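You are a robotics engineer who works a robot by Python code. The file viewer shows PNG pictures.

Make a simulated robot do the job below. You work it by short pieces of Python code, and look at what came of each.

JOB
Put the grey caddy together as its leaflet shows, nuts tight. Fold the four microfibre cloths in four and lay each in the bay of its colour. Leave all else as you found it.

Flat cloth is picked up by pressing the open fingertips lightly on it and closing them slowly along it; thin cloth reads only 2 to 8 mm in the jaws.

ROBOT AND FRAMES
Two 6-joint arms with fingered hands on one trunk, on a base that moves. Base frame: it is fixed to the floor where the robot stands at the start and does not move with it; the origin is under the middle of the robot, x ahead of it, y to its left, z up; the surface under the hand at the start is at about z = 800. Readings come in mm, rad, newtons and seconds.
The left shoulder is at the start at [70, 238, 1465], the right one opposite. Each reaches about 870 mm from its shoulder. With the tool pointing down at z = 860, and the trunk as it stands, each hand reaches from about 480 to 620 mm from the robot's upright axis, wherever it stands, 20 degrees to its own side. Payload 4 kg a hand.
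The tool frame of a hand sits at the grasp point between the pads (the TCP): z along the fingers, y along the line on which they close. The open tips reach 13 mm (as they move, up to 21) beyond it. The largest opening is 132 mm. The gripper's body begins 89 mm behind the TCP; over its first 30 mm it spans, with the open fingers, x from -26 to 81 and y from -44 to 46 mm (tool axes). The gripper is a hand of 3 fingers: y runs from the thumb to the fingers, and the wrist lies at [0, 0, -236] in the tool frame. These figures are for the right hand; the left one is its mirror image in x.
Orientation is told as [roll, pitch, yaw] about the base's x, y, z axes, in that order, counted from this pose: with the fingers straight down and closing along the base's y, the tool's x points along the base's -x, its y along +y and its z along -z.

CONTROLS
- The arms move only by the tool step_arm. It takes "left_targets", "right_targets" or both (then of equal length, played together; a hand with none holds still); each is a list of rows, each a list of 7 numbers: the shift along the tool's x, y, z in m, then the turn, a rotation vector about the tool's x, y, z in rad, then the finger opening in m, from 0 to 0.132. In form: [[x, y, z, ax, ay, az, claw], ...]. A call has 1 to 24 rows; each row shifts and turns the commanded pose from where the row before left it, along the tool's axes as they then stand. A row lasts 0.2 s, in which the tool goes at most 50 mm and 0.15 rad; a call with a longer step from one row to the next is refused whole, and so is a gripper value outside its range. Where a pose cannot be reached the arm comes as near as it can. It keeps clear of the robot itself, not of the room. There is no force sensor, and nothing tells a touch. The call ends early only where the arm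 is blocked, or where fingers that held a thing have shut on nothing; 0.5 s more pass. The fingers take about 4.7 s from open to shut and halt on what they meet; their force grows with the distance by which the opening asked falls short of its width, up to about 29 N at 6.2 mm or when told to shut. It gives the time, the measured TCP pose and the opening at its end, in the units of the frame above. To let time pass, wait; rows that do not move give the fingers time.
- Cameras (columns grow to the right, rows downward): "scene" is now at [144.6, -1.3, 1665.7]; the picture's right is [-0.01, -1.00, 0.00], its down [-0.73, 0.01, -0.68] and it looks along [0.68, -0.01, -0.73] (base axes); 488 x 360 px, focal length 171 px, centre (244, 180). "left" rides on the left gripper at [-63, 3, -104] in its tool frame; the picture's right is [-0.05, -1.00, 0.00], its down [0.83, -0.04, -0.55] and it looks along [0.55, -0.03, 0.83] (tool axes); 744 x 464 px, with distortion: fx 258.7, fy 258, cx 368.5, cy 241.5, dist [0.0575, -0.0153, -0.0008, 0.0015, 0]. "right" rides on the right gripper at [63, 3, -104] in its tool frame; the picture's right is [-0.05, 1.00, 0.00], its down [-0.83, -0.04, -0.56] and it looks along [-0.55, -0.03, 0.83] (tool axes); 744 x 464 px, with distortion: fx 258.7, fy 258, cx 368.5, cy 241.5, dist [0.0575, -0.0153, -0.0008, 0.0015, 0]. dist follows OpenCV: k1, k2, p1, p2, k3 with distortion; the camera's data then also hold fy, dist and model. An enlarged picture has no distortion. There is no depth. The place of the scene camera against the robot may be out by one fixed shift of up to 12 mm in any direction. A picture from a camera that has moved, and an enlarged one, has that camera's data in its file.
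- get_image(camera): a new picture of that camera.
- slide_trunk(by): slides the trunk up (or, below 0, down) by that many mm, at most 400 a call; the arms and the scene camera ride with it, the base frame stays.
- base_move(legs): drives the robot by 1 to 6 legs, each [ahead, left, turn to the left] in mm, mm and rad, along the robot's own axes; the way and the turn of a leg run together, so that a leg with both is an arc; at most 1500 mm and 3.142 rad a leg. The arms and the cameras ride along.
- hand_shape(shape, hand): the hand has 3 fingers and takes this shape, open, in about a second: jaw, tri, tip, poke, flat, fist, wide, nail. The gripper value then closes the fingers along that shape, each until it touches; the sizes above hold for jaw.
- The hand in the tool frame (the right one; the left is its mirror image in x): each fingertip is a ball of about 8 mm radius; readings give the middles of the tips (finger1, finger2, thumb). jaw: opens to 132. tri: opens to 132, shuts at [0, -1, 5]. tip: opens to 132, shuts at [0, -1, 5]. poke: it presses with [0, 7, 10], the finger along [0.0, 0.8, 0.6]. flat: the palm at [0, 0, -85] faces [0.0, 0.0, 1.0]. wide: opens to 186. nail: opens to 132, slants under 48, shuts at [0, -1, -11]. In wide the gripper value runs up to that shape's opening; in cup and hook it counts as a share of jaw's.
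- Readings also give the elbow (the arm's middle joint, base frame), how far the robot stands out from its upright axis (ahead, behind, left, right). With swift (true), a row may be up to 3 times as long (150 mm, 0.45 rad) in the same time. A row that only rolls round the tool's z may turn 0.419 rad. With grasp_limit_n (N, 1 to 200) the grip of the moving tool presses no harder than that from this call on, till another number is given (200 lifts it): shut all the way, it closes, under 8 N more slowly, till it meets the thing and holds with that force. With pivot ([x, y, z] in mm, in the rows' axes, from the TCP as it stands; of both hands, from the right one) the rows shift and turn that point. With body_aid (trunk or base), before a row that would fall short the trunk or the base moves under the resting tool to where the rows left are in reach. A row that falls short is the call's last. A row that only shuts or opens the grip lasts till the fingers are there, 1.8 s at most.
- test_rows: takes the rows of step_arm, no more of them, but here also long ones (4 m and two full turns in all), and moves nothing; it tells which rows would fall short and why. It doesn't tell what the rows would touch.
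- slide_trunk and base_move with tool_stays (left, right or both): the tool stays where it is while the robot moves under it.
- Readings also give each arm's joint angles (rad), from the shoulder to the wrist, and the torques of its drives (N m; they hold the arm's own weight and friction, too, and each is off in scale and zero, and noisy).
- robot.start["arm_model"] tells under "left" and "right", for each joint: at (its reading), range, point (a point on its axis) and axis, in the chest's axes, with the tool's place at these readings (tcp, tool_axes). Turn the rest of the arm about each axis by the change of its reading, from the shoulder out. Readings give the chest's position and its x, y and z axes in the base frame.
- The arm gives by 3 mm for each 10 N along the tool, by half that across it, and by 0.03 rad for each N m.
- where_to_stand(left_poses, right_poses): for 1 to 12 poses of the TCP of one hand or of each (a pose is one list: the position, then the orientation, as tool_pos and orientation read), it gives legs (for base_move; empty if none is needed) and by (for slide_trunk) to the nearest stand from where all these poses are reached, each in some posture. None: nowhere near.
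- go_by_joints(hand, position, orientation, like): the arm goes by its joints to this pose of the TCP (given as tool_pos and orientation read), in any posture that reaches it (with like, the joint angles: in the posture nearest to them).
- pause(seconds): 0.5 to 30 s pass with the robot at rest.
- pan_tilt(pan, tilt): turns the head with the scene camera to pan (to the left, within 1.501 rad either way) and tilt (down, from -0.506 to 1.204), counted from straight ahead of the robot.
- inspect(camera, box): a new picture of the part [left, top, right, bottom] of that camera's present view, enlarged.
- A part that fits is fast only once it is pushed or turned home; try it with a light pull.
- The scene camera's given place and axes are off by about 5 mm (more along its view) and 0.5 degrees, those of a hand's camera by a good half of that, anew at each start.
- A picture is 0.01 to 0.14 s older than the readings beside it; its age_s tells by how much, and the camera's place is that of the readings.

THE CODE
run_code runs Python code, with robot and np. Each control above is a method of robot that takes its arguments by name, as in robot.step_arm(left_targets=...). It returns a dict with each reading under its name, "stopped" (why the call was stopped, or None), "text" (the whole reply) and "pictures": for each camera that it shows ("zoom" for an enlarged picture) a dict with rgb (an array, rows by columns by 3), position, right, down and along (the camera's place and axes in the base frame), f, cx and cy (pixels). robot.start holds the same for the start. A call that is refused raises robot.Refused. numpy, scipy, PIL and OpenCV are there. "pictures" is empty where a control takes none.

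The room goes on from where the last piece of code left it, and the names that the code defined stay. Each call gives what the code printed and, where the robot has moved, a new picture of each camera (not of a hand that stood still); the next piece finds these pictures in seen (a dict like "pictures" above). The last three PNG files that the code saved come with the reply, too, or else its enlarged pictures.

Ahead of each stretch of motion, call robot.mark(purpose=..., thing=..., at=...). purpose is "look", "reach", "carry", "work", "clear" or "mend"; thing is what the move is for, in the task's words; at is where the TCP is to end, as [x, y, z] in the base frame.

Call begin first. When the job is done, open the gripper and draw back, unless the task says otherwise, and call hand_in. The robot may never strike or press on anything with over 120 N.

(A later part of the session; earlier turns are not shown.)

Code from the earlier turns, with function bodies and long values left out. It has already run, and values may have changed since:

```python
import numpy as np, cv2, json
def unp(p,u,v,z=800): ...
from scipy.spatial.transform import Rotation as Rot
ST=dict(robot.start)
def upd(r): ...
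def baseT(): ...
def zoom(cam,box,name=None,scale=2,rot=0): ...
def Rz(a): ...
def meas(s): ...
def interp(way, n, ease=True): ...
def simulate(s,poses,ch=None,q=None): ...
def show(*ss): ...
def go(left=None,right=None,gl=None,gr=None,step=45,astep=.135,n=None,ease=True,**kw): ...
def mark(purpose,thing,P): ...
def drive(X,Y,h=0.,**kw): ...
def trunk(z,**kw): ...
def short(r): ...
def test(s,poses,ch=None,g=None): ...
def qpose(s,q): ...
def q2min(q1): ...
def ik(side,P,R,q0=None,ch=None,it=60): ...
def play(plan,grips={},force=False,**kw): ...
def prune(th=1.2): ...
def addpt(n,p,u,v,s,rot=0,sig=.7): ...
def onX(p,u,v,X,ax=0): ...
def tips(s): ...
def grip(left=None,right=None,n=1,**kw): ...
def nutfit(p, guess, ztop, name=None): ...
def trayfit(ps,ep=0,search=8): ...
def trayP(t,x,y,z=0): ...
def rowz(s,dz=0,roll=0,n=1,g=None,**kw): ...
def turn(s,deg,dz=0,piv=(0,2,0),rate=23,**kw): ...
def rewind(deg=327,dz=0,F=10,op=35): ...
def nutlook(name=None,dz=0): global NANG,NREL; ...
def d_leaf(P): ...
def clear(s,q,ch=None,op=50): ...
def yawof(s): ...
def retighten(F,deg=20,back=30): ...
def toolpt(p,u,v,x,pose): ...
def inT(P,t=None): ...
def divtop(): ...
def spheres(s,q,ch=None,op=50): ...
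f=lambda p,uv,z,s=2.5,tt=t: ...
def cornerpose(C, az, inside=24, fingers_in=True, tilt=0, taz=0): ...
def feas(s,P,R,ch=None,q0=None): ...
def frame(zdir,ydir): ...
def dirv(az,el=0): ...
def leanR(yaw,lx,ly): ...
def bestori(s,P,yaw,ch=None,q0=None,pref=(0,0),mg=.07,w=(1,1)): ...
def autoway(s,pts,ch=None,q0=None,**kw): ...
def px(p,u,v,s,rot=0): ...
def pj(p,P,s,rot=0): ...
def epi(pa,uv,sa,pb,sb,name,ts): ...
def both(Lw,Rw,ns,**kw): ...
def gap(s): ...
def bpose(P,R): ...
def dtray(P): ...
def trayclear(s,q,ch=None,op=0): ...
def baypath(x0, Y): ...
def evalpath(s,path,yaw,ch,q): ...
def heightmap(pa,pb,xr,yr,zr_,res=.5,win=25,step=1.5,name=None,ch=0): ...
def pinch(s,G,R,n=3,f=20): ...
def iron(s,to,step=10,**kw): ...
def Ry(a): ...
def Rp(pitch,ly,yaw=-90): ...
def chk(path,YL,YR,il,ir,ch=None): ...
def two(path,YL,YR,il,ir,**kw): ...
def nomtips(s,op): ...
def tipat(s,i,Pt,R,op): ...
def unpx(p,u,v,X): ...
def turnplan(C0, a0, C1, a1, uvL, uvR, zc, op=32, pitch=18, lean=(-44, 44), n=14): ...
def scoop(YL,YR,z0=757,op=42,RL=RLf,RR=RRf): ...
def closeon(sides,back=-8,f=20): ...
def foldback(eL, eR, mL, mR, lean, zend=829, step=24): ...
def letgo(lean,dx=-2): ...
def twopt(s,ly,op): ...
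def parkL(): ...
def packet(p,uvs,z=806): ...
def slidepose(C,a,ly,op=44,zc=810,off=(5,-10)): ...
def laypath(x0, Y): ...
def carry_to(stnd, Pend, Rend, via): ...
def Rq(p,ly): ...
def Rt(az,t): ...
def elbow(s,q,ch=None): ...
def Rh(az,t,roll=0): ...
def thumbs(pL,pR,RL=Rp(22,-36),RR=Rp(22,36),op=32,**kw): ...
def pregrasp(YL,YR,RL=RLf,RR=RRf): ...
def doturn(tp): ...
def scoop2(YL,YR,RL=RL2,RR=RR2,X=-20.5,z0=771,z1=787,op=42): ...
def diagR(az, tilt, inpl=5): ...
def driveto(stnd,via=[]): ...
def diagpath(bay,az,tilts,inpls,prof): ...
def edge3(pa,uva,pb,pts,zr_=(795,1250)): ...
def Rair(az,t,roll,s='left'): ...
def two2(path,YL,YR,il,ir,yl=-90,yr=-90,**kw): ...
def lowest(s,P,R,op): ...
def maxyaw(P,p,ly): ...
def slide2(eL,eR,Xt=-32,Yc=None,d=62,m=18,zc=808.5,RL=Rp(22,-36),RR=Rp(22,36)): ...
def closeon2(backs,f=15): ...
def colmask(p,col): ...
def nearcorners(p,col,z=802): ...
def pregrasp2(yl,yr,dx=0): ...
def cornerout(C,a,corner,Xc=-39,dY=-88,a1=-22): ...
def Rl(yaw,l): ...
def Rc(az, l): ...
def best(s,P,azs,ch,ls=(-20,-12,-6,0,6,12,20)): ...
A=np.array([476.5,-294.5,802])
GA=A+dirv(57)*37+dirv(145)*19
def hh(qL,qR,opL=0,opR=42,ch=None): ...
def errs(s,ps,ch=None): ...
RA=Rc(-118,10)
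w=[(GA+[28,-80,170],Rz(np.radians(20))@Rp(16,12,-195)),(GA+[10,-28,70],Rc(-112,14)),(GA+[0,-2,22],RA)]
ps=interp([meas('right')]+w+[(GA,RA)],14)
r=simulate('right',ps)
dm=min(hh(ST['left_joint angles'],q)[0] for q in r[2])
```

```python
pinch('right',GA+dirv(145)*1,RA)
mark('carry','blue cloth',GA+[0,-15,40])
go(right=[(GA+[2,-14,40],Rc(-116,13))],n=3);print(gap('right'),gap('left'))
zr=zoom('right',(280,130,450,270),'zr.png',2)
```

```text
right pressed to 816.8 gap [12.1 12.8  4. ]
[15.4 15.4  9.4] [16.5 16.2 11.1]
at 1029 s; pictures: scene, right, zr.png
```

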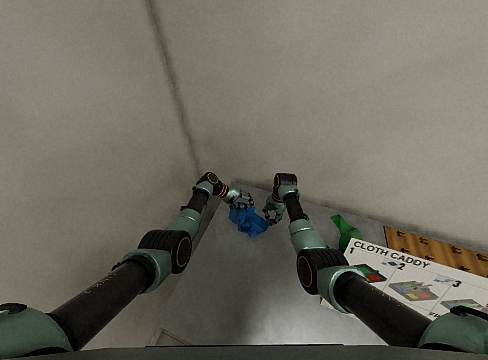

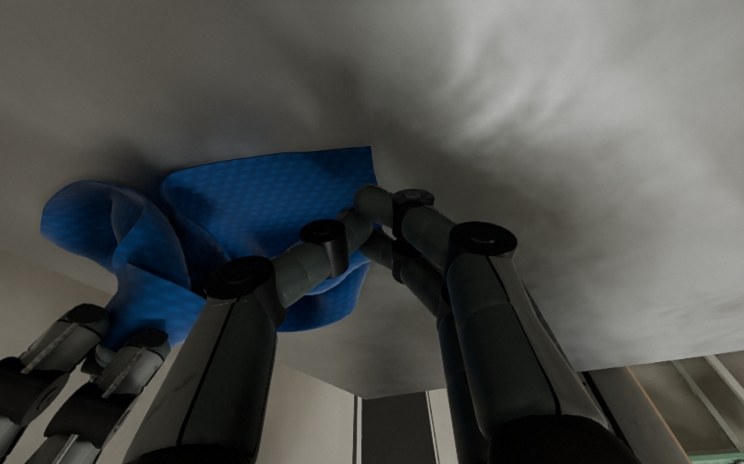

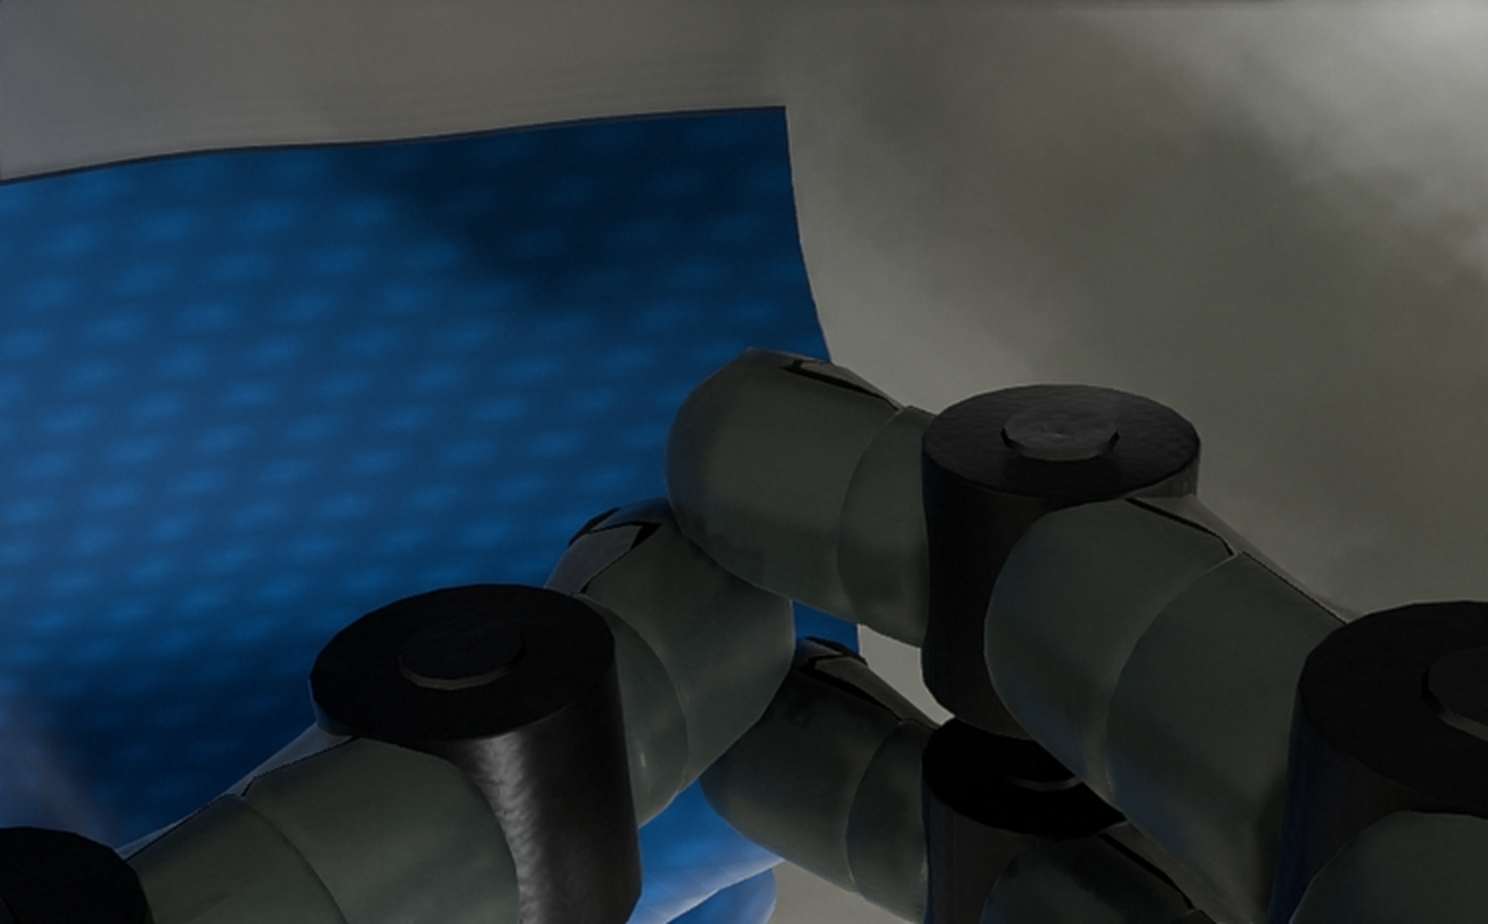

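```python
A=unp(*px(zr,785,106,2),802);e1=unp(*px(zr,200,152,2),802);e2=unp(*px(zr,828,355,2),802)
a1=np.degrees(np.arctan2(*(e1-A)[1::-1]));a2=np.degrees(np.arctan2(*(e2-A)[1::-1]));print(A,a1,a2)
zb=zoom('scene',(225,195,285,245),'zb.png',2)
def Rlev(s,az,l,op=42,extra=0.):
    # lean l about the closing line, then tip so the thumb is level with the lower finger (extra: mm lower still)
    R=Rc(az,l)
    for t in np.arange(-12,12,.1):
        Rr=Rot.from_rotvec(dirv(az+90)*np.radians(t)).as_matrix()@R;z=(nomtips(s,op)@Rr.T)[:,2]
        if abs(z[2]+extra-z[:2].min())<.08: return Rr
for l in(4,6,8,10):
    R=Rlev('right',-118,l,extra=.5);G=A+dirv(a1)*37+dirv(a2)*20;G[2]=814
    print(l,R[:,2],(nomtips('right',42)@R.T)[:,2],feas('right',G,R)[0])
```

```text
[ 493.6 -277.3  802. ] 65.57281617342794 160.84247911534
4 [-0.1 -0.  -1. ] [-4.6 -3.  -5.2] 0.00025210058185948236
6 [-0.1  0.  -1. ] [-4.8 -2.3 -5.4] 0.023151288917963253
8 [-0.1  0.  -1. ] [-5.  -1.7 -5.6] 0.047277938453538726
10 [-0.2  0.  -1. ] [-5.2 -1.  -5.8] 0.0720452337425928
at 1029 s; pictures: zb.png
```

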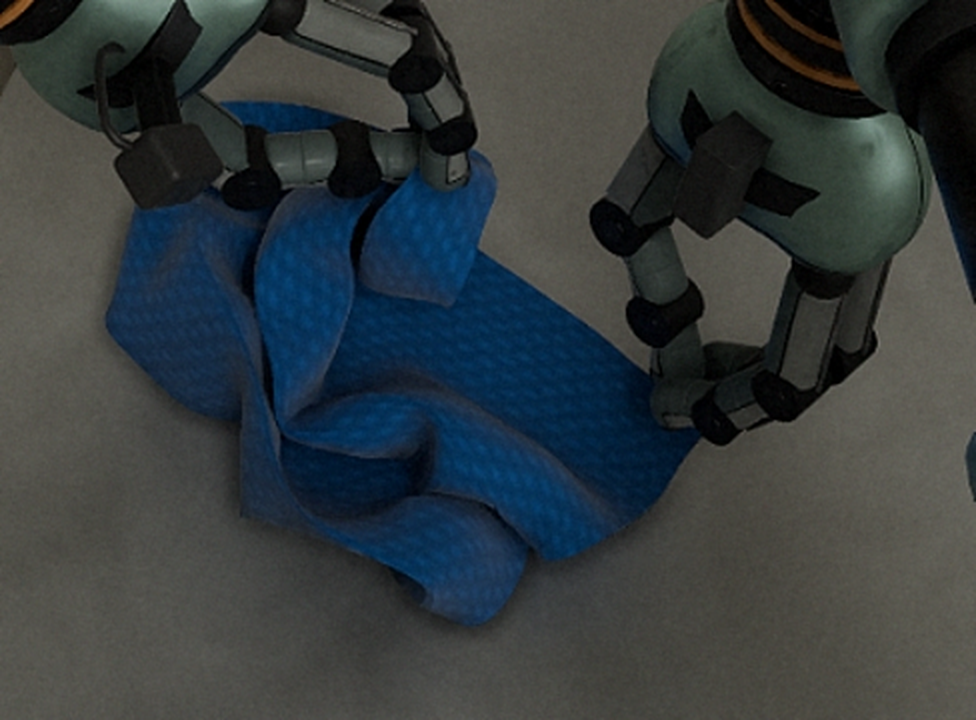

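```python
RA=Rlev('right',-112,8,extra=1.2);GA=A+dirv(66)*37+dirv(157)*21;GA[2]=812.8
w=[(GA+[2,-8,34],Rlev('right',-112,11,extra=1.2)),(GA+[0,-1,14],RA)]
ps=interp([meas('right')]+w+[(GA,RA)],8);print(errs('right',ps));r=simulate('right',ps);ds=[hh(ST['left_joint angles'],q) for q in r[2]];print(ds)
if r[0]<2 and min(ds)[0]>5:
    mark('mend','blue cloth',GA);go(right=w,gr=44,n=7,ease=False);print(gap('right'))
    pinch('right',GA,RA)
    zr=zoom('right',(280,130,450,270),'zr.png',2)
```

```text
[(0, 0.06), (0, 0.06), (0, 0.06), (0, 0.06), (0, 0.05), (0, 0.03), (0, 0.04), (0, 0.05)]
[(27, 'finger', 'finger'), (21, 'finger', 'finger'), (15, 'finger', 'finger'), (11, 'finger', 'finger'), (12, 'finger', 'finger'), (15, 'finger', 'finger'), (12, 'finger', 'finger'), (11, 'finger', 'finger')]
[61.8 61.  60.2]
right pressed to 815.9 gap [17.8 12.2  7.4]
at 1036 s; pictures: scene, right, zr.png
```

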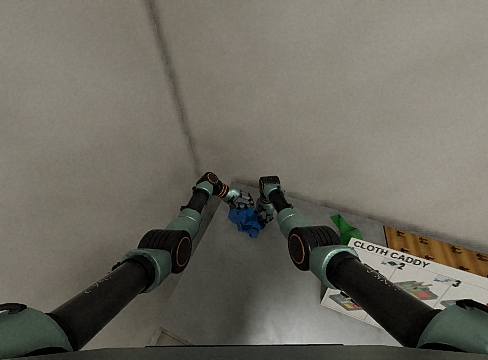

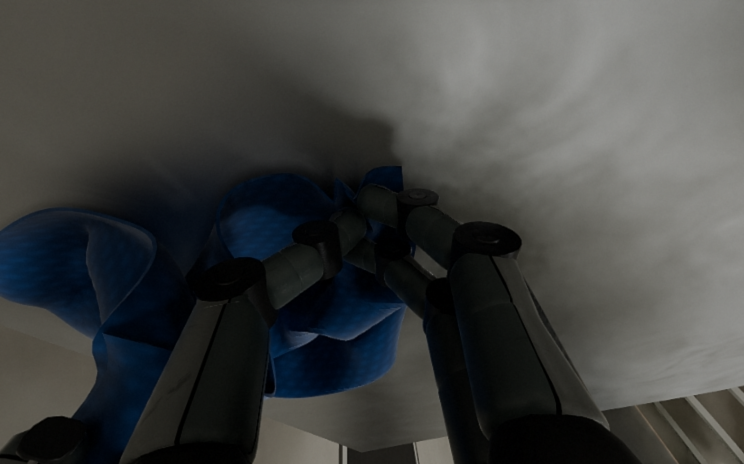

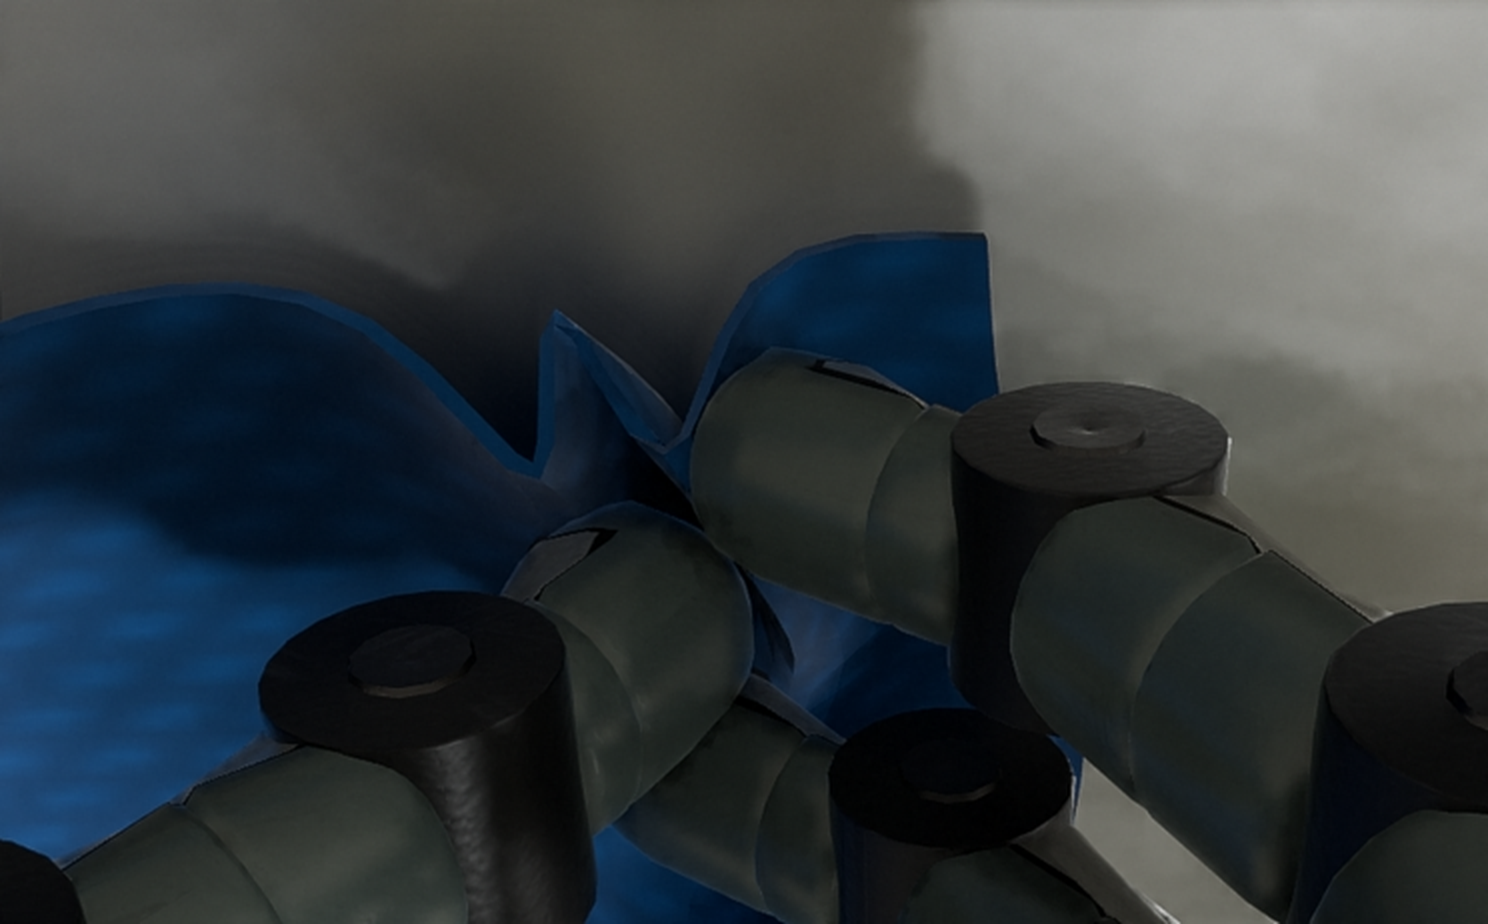

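```python
mark('carry','blue cloth',GA+[0,-10,36])
go(right=[(GA+[0,-2,14],RA),(GA+[2,-12,36],Rlev('right',-112,11,extra=1.2))],n=4,ease=False);print(gap('right'),gap('left'))
zr=zoom('right',(280,130,450,270),'zr.png',2);zb=zoom('scene',(225,195,285,245),'zb.png',2)
```

```text
[18.6 12.6  8.4] [16.5 16.2 11.1]
at 1037 s; pictures: scene, right, zr.png, zb.png
```

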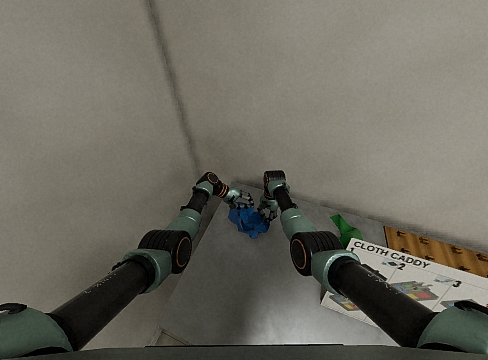

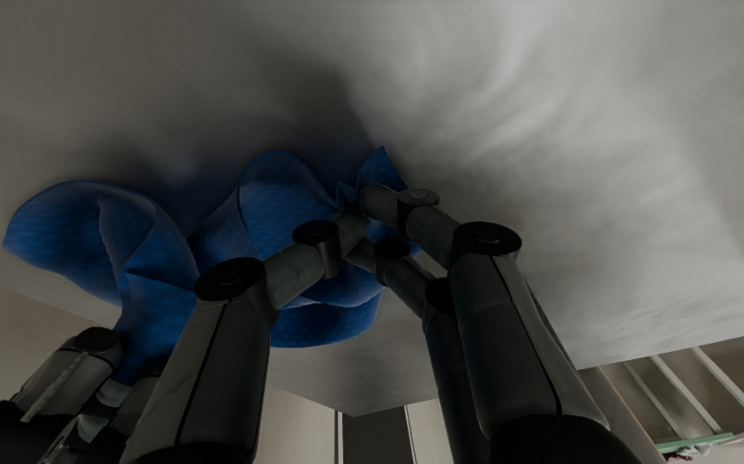

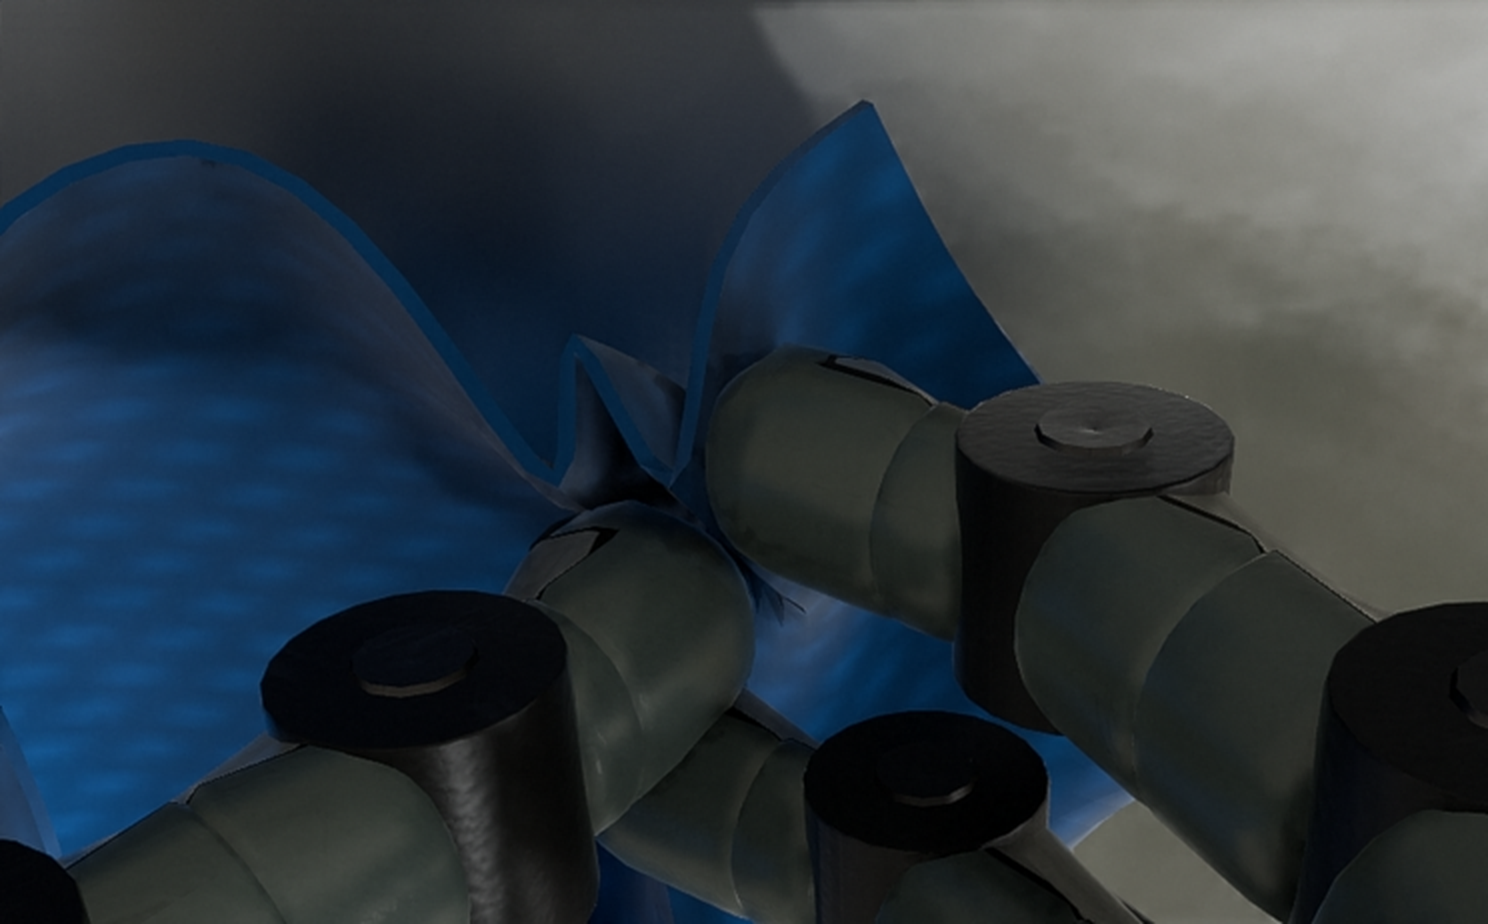

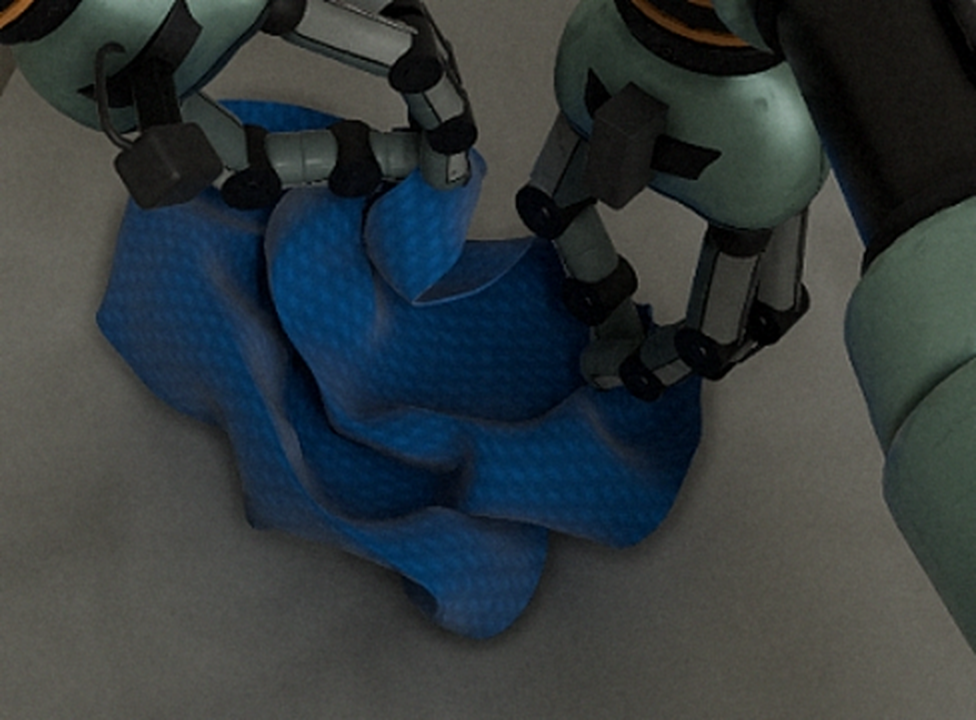

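```python
def rel(P,R): return bpose(P,R)
Lw=[rel([535,45,965],Rp(14,-46,-140)),rel([400,85,1080],Rp(15,-42,-95))]
Rw=[rel([510,-110,945],Rp(12,20,-190)),rel([400,-85,1080],Rp(15,42,-135))]
pp=both(Lw,Rw,[6,8])
for s in pp: print(errs(s,pp[s]))
qa=simulate('left',pp['left'])[2];qb=simulate('right',pp['right'])[2]
print([hh(a,b,0,0)[0] for a,b in zip(qa,qb)],[round(np.linalg.norm(a[0]-b[0])) for a,b in zip(pp['left'],pp['right'])],[clear('right',q) for q in qb[::4]])
```

```text
[(0, 0.08), (0, 0.07), (0, 0.07), (0, 0.07), (0, 0.07), (0, 0.09), (0, 0.1), (0, 0.1), (0, 0.11), (0, 0.12), (0, 0.13), (0, 0.14), (0, 0.15), (0, 0.11)]
[(0, 0.01), (0, -0.02), (11, -0.02), (12, -0.02), (0, -0.02), (0, 0.02), (0, 0.02), (0, 0.04), (0, 0.05), (0, 0.08), (0, 0.11), (0, 0.15), (0, 0.14), (0, 0.13)]
[29, 43, 66, 82, 91, 108, 112, 115, 118, 123, 127, 129, 132, 134] [107, 115, 124, 135, 146, 158, 159, 161, 162, 163, 165, 166, 168, 170] ['leaflet 134 (fore240) wall 115 (cam)', 'leaflet 120 (fore195) wall 151 (cam)', 'leaflet 107 (fore60) wall 211 (cam)', 'leaflet 117 (fore60) wall 274 (finger)']
at 1037 s; pictures: none, as the robot has not moved
```

```python
Rw=[rel([515,-112,945],Rp(8,28,-190)),rel([400,-85,1080],Rp(15,42,-135))]
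pp=both(Lw,Rw,[6,8]);print(errs('right',pp['right']))
mark('work','blue cloth',Rw[-1][0]);play(pp);print(gap('left'),gap('right'))
zb=zoom('scene',(190,200,300,300),'zb.png',2)
```

```text
[(0, 0.03), (0, 0.02), (0, 0.02), (0, 0.04), (0, 0.08), (0, 0.13), (0, 0.13), (0, 0.13), (0, 0.14), (0, 0.15), (0, 0.16), (0, 0.15), (0, 0.14), (0, 0.13)]
[16.5 16.2 11.1] [18.  12.6  7.8]
at 1040 s; pictures: scene, right, left, zb.png
```

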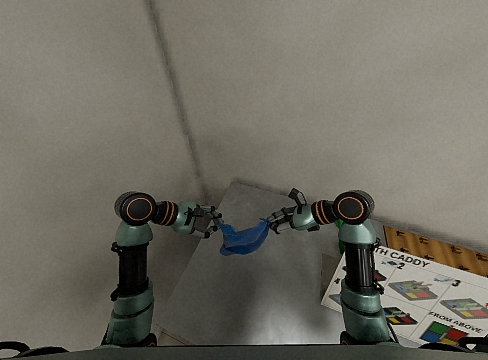

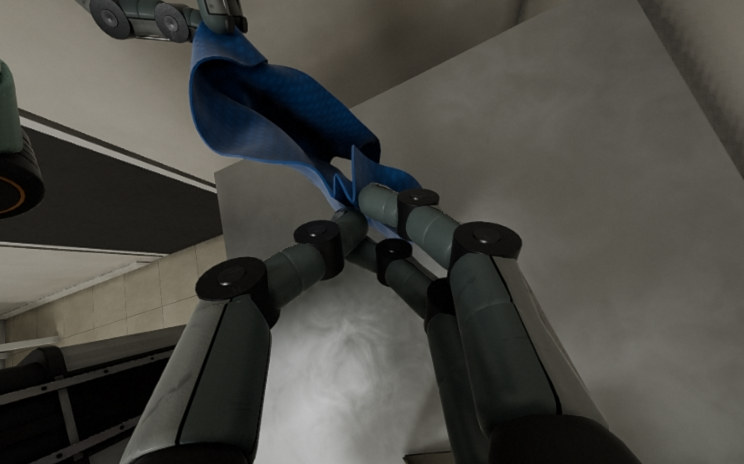

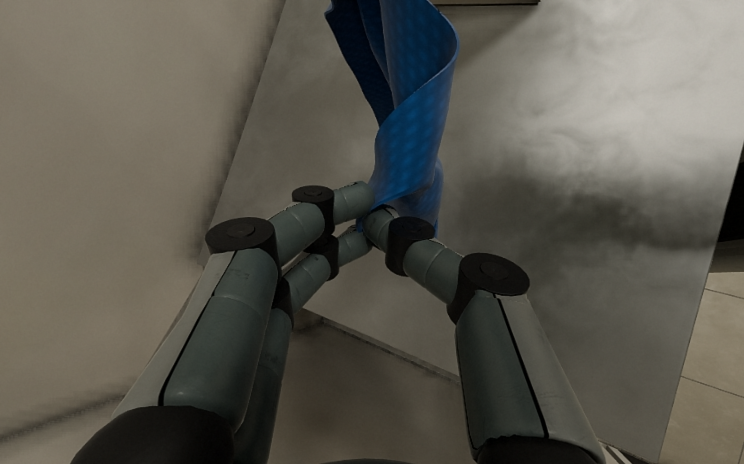

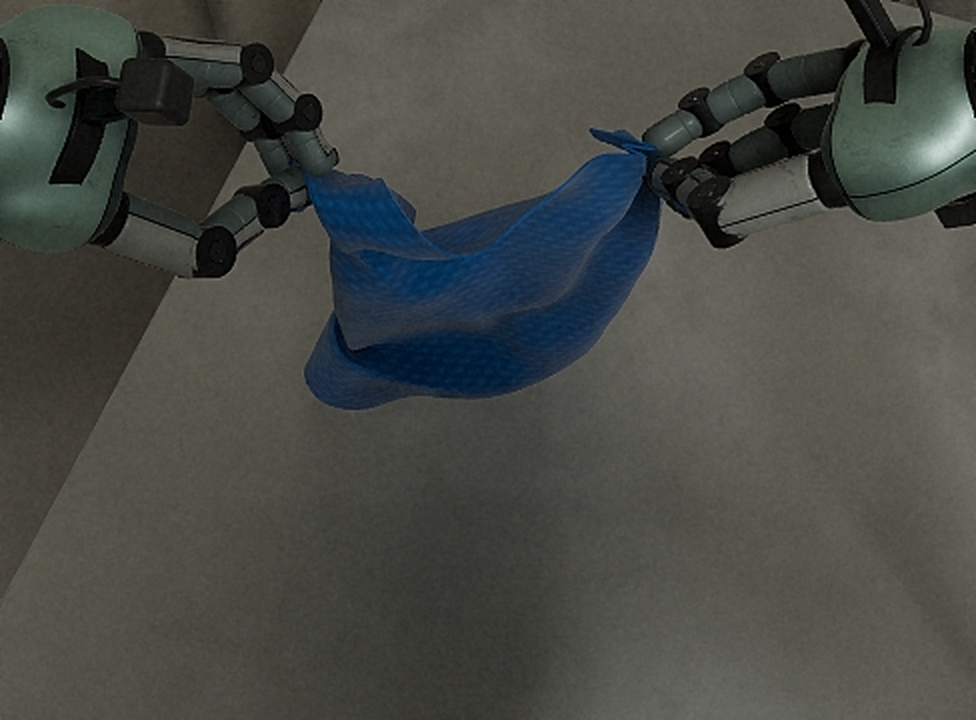

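```python
mark('carry','blue cloth',[-41,-240,1080])
driveto((-441,-240,0),[(-300,-310,np.radians(5))])
b=baseT();YL,YR=b[1]+103,b[1]-103
mark('work','blue cloth',[-42,YR,1075])
go(left=[([-45,YL,1075],Rp(15,-42,-85))],right=[([-45,YR,1075],Rp(15,42,-125))],n=3);print(gap('left'),gap('right'))
zb=zoom('scene',(190,200,300,300),'zb.png',2)
```

```text
base [-439.8 -237.4   -0. ]
[16.5 16.2 11.1] [18.  12.6  7.8]
at 1045 s; pictures: scene, right, left, zb.png
```

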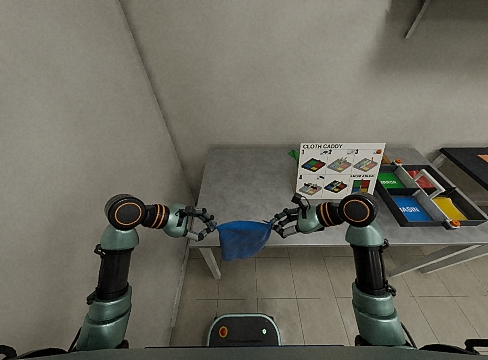

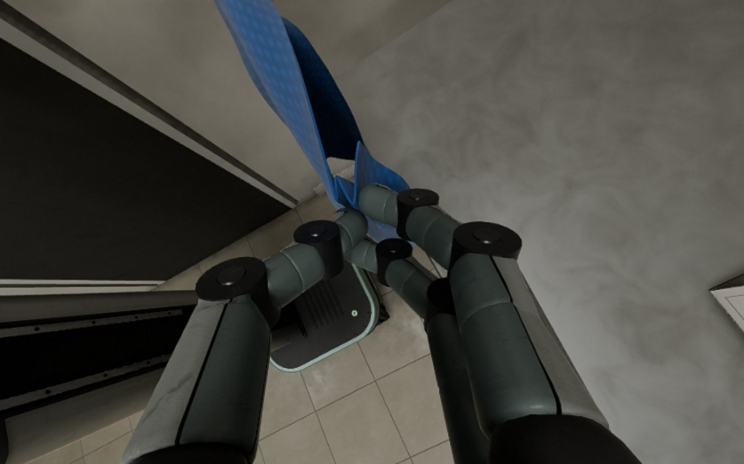

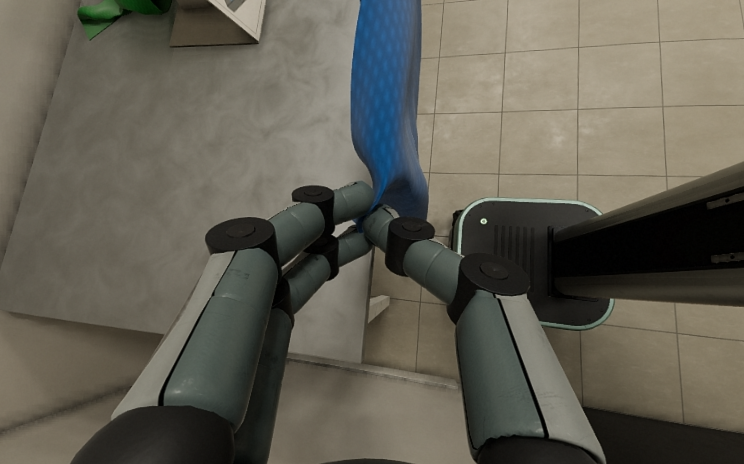

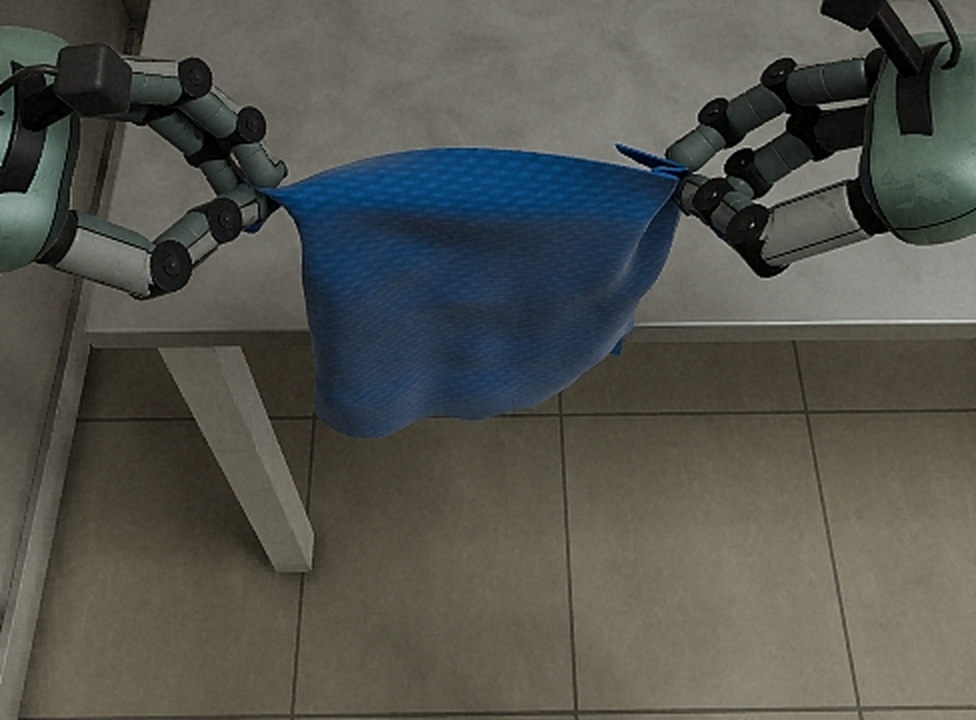

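```python
zr=zoom('right',(230,0,480,260),'zr.png',1.5);zl=zoom('left',(300,0,500,260),'zl.png',1.5)
print(pj(zr,[[-45,YR,820],[-45,YL,820],[-45,YR+100,950],[0,YR+50,850]],1.5))
```

```text
[[696. 710.]
 [524. 396.]
 [544. 447.]
 [724. 570.]]
at 1047 s; pictures: zr.png, zl.png
```

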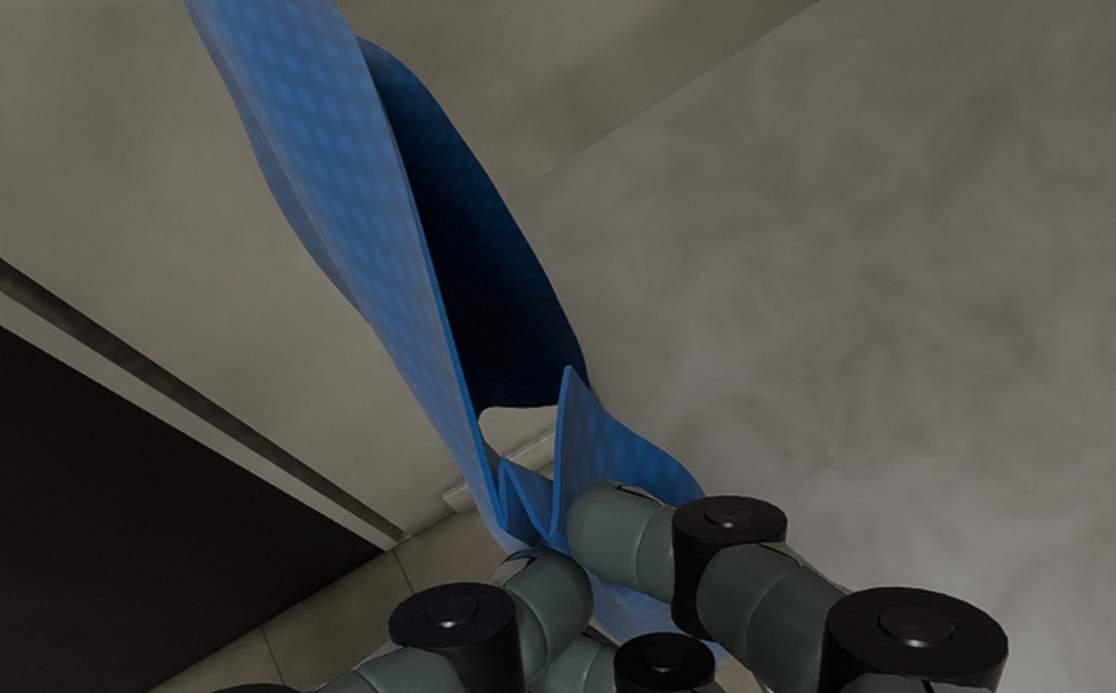

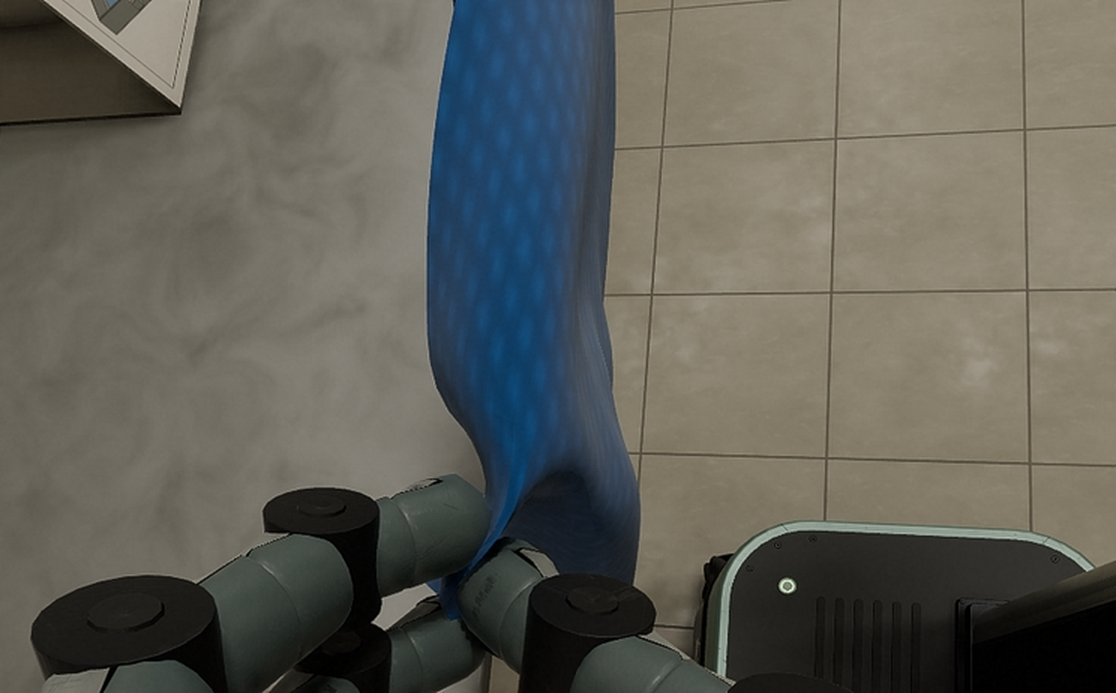

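```python
for ly in(10,18,26,34):
  for pth in([(-45,1060,0),(-50,1020,0),(-5,975,8),(80,905,22),(170,840,42)],[(-45,1060,15),(-50,1020,15),(-5,975,18),(80,905,30),(170,840,45)]):
    print(ly,pth[0][2],[round(feas('left',[X,YL,z],Rp(p,-ly,-80))[0],2) for X,z,p in pth],[round(feas('right',[X,YR,z],Rp(p,ly,-150))[0],2) for X,z,p in pth])
```

```text
10 0 [-4.1, -2.44, -1.41, -0.77, -0.21] [-4.05, -2.42, -1.41, -0.78, -0.21]
10 15 [-2.86, -2.3, -1.7, -0.85, -0.21] [-2.84, -2.28, -1.69, -0.85, -0.21]
18 0 [-1.87, -1.28, -0.58, -0.1, 0.03] [-1.86, -1.28, -0.58, -0.11, 0.03]
18 15 [-1.67, -1.3, -0.79, -0.18, 0.03] [-1.64, -1.28, -0.78, -0.18, 0.03]
26 0 [-1.15, -0.65, 0.02, 0.07, 0.1] [-1.16, -0.66, 0.02, 0.07, 0.1]
26 15 [-0.43, -0.24, -0.0, 0.06, 0.1] [-0.42, -0.22, -0.0, 0.06, 0.1]
34 0 [-0.55, -0.16, 0.15, 0.16, 0.16] [-0.56, -0.18, 0.15, 0.16, 0.16]
34 15 [0.06, 0.15, 0.15, 0.16, 0.16] [0.05, 0.15, 0.15, 0.16, 0.16]
at 1047 s; pictures: none, as the robot has not moved
```

```python
pthL=[(90,1088,18),(222,1075,24),(205,1025,28),(150,950,38),(80,882,48),(14,838,56)]
pthR=[(90,1092,18),(212,1085,24),(195,1035,28),(138,955,38),(68,884,48),(0,838,56)]
Lw=[([X,YL,z],Rp(p,-42,-85)) for X,z,p in pthL];Rw=[([X,YR,z],Rp(p,42,y)) for (X,z,p),y in zip(pthR,(-130,-135,-140,-140,-140,-140))]
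pp=both(Lw,Rw,[4,4,2,4,4,4])
for s in pp: print(errs(s,pp[s]))
print(lowest('left',*Lw[-1],20),lowest('right',*Rw[-1],20),[clear('right',q) for q in simulate('right',pp['right'])[2][5:14:2]])
```

```text
[(0, 0.2), (0, 0.2), (0, 0.21), (0, 0.23), (0, 0.27), (0, 0.28), (0, 0.3), (0, 0.31), (0, 0.29), (0, 0.28), (0, 0.26), (0, 0.24), (0, 0.23), (0, 0.23), (0, 0.23), (0, 0.23), (0, 0.23), (0, 0.23), (0, 0.23), (0, 0.23), (0, 0.23), (0, 0.23)]
[(0, 0.19), (0, 0.19), (0, 0.2), (0, 0.21), (0, 0.26), (0, 0.28), (0, 0.29), (0, 0.31), (0, 0.29), (0, 0.27), (0, 0.25), (0, 0.23), (0, 0.23), (0, 0.23), (0, 0.23), (0, 0.23), (0, 0.23), (0, 0.23), (0, 0.23), (0, 0.23), (0, 0.23), (0, 0.23)]
(0.23, (np.float64(810.4), 'finger')) (0.23, (np.float64(821.9), 'finger')) ['leaflet 223 (finger) wall 501 (finger)', 'leaflet 179 (finger) wall 442 (finger)', 'leaflet 173 (finger) wall 461 (finger)', 'leaflet 179 (finger) wall 491 (finger)', 'leaflet 185 (finger) wall 521 (finger)']
at 1047 s; pictures: none, as the robot has not moved
```

```python
Lw=[([90,YL,1088],Rp(14,-33,-82)),([222,YL,1072],Rp(16,-22,-80))];Rw=[([88,YR,1094],Rp(14,33,-138)),([212,YR,1085],Rp(16,22,-150))]
pp=both(Lw,Rw,[4,5])
for s in pp: print(errs(s,pp[s]))
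mark('work','blue cloth',Rw[-1][0]);play(pp);print(gap('left'),gap('right'))
zb=zoom('scene',(205,160,285,240),'zb.png',2)
```

```text
[(0, 0.14), (0, 0.09), (0, 0.07), (0, 0.06), (0, 0.09), (0, 0.12), (0, 0.16), (0, 0.17), (0, 0.18)]
[(0, 0.13), (0, 0.08), (0, 0.05), (0, 0.05), (0, 0.07), (0, 0.1), (0, 0.14), (0, 0.16), (0, 0.17)]
[16.5 16.2 11.1] [15.6 12.6  6.5]
at 1050 s; pictures: scene, right, left, zb.png
```

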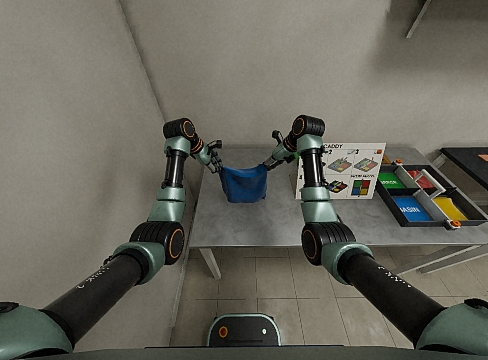

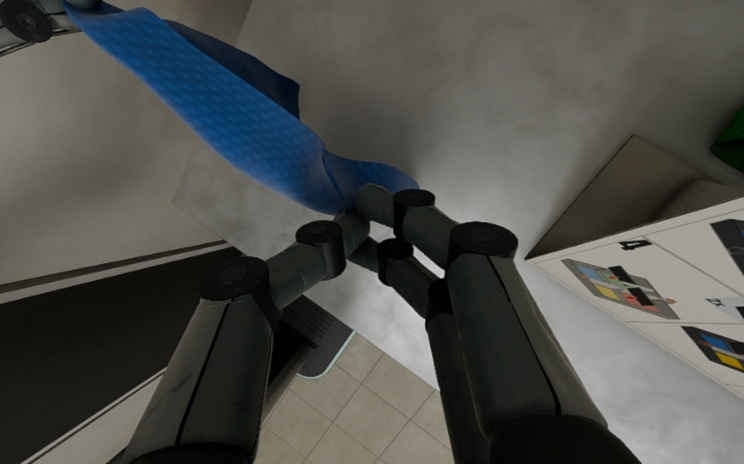

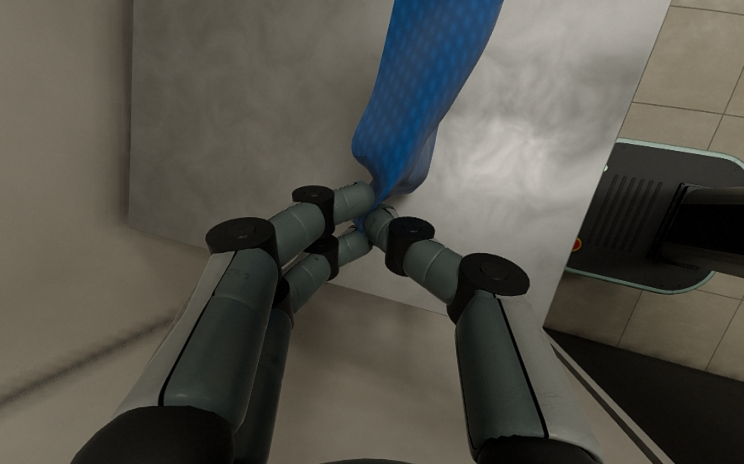

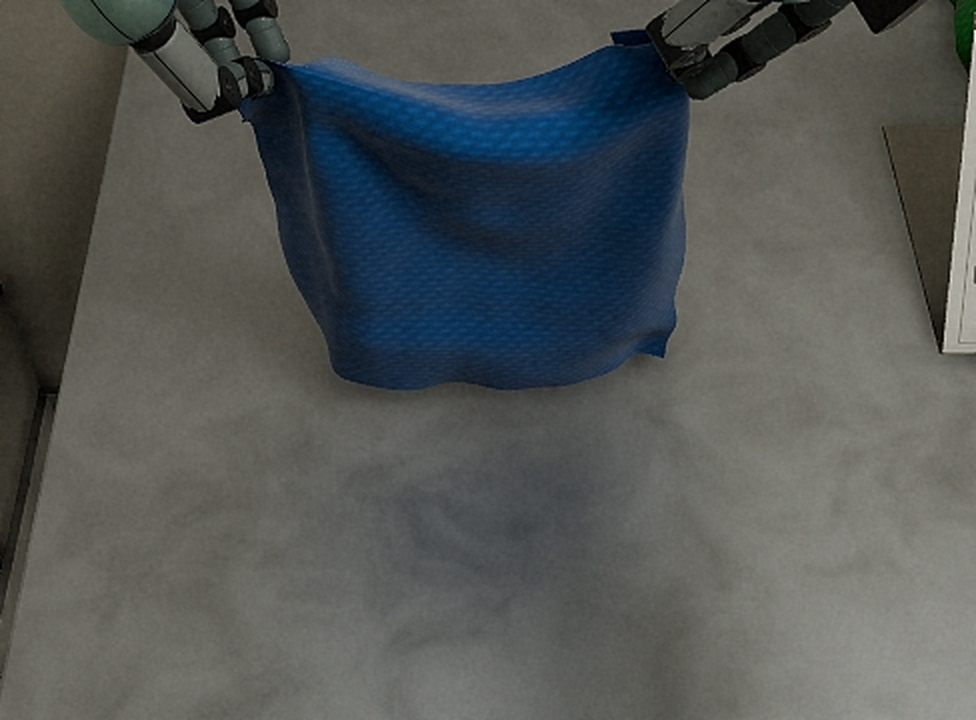

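```python
Lw=[([X,YL+dy,z],Rp(p,-l,-82)) for X,z,p,l,dy in[(200,1025,22,24,0),(145,950,34,30,3),(78,882,46,36,4),(16,838,55,40,4)]]
Rw=[([X,YR-dy,z],Rp(p,l,-148)) for X,z,p,l,dy in[(190,1035,22,24,0),(133,955,34,30,3),(66,884,46,36,4),(4,836,55,40,4)]]
pp=both(Lw,Rw,[2,4,4,4])
mark('work','blue cloth',Rw[-1][0]);play(pp);print(gap('left'),gap('right'))
zb=zoom('scene',(190,180,300,262),'zb.png',2)
```

```text
[16.5 16.2 11.1] [14.5 16.4 10. ]
at 1054 s; pictures: scene, right, left, zb.png
```

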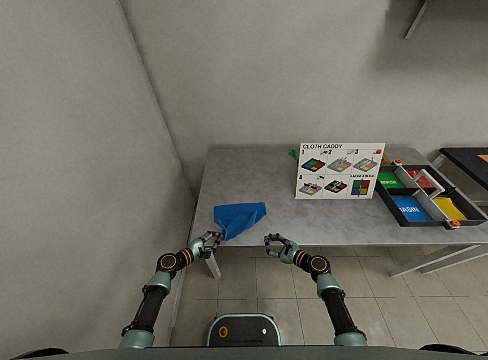

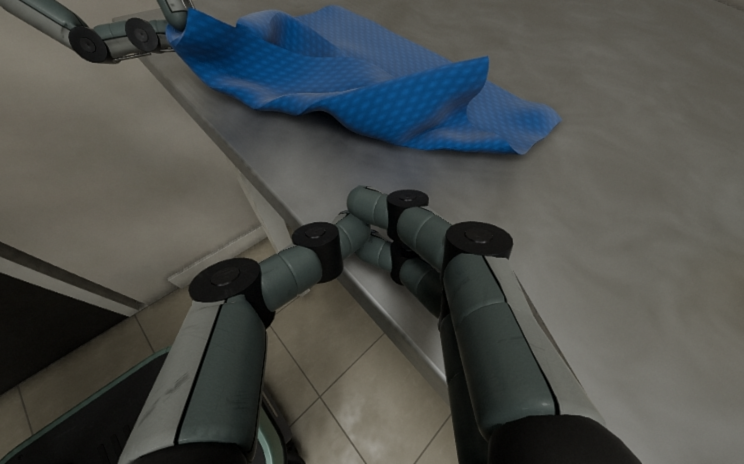

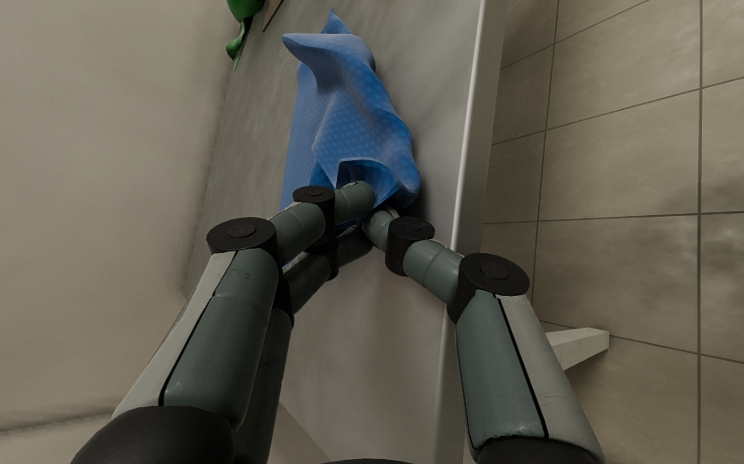

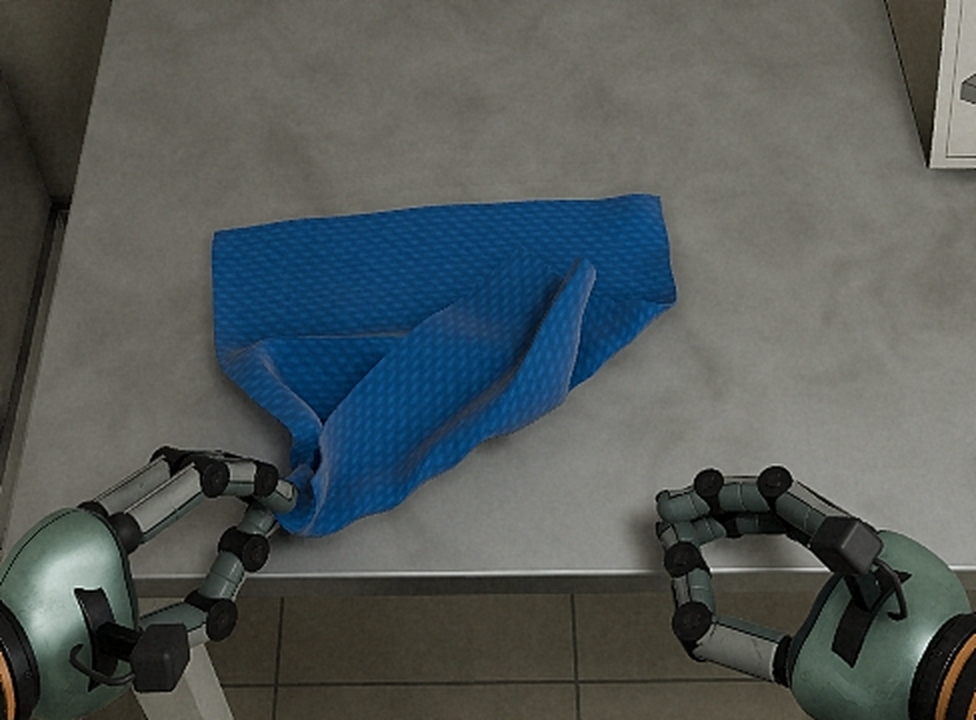

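```python
zr=zoom('right',(300,0,580,170),'zr.png',2);zl=zoom('left',(260,0,440,150),'zl.png',2);zb=zoom('scene',(228,196,272,236),'zb.png',2)
```

```text
at 1054 s; pictures: zr.png, zl.png, zb.png
```

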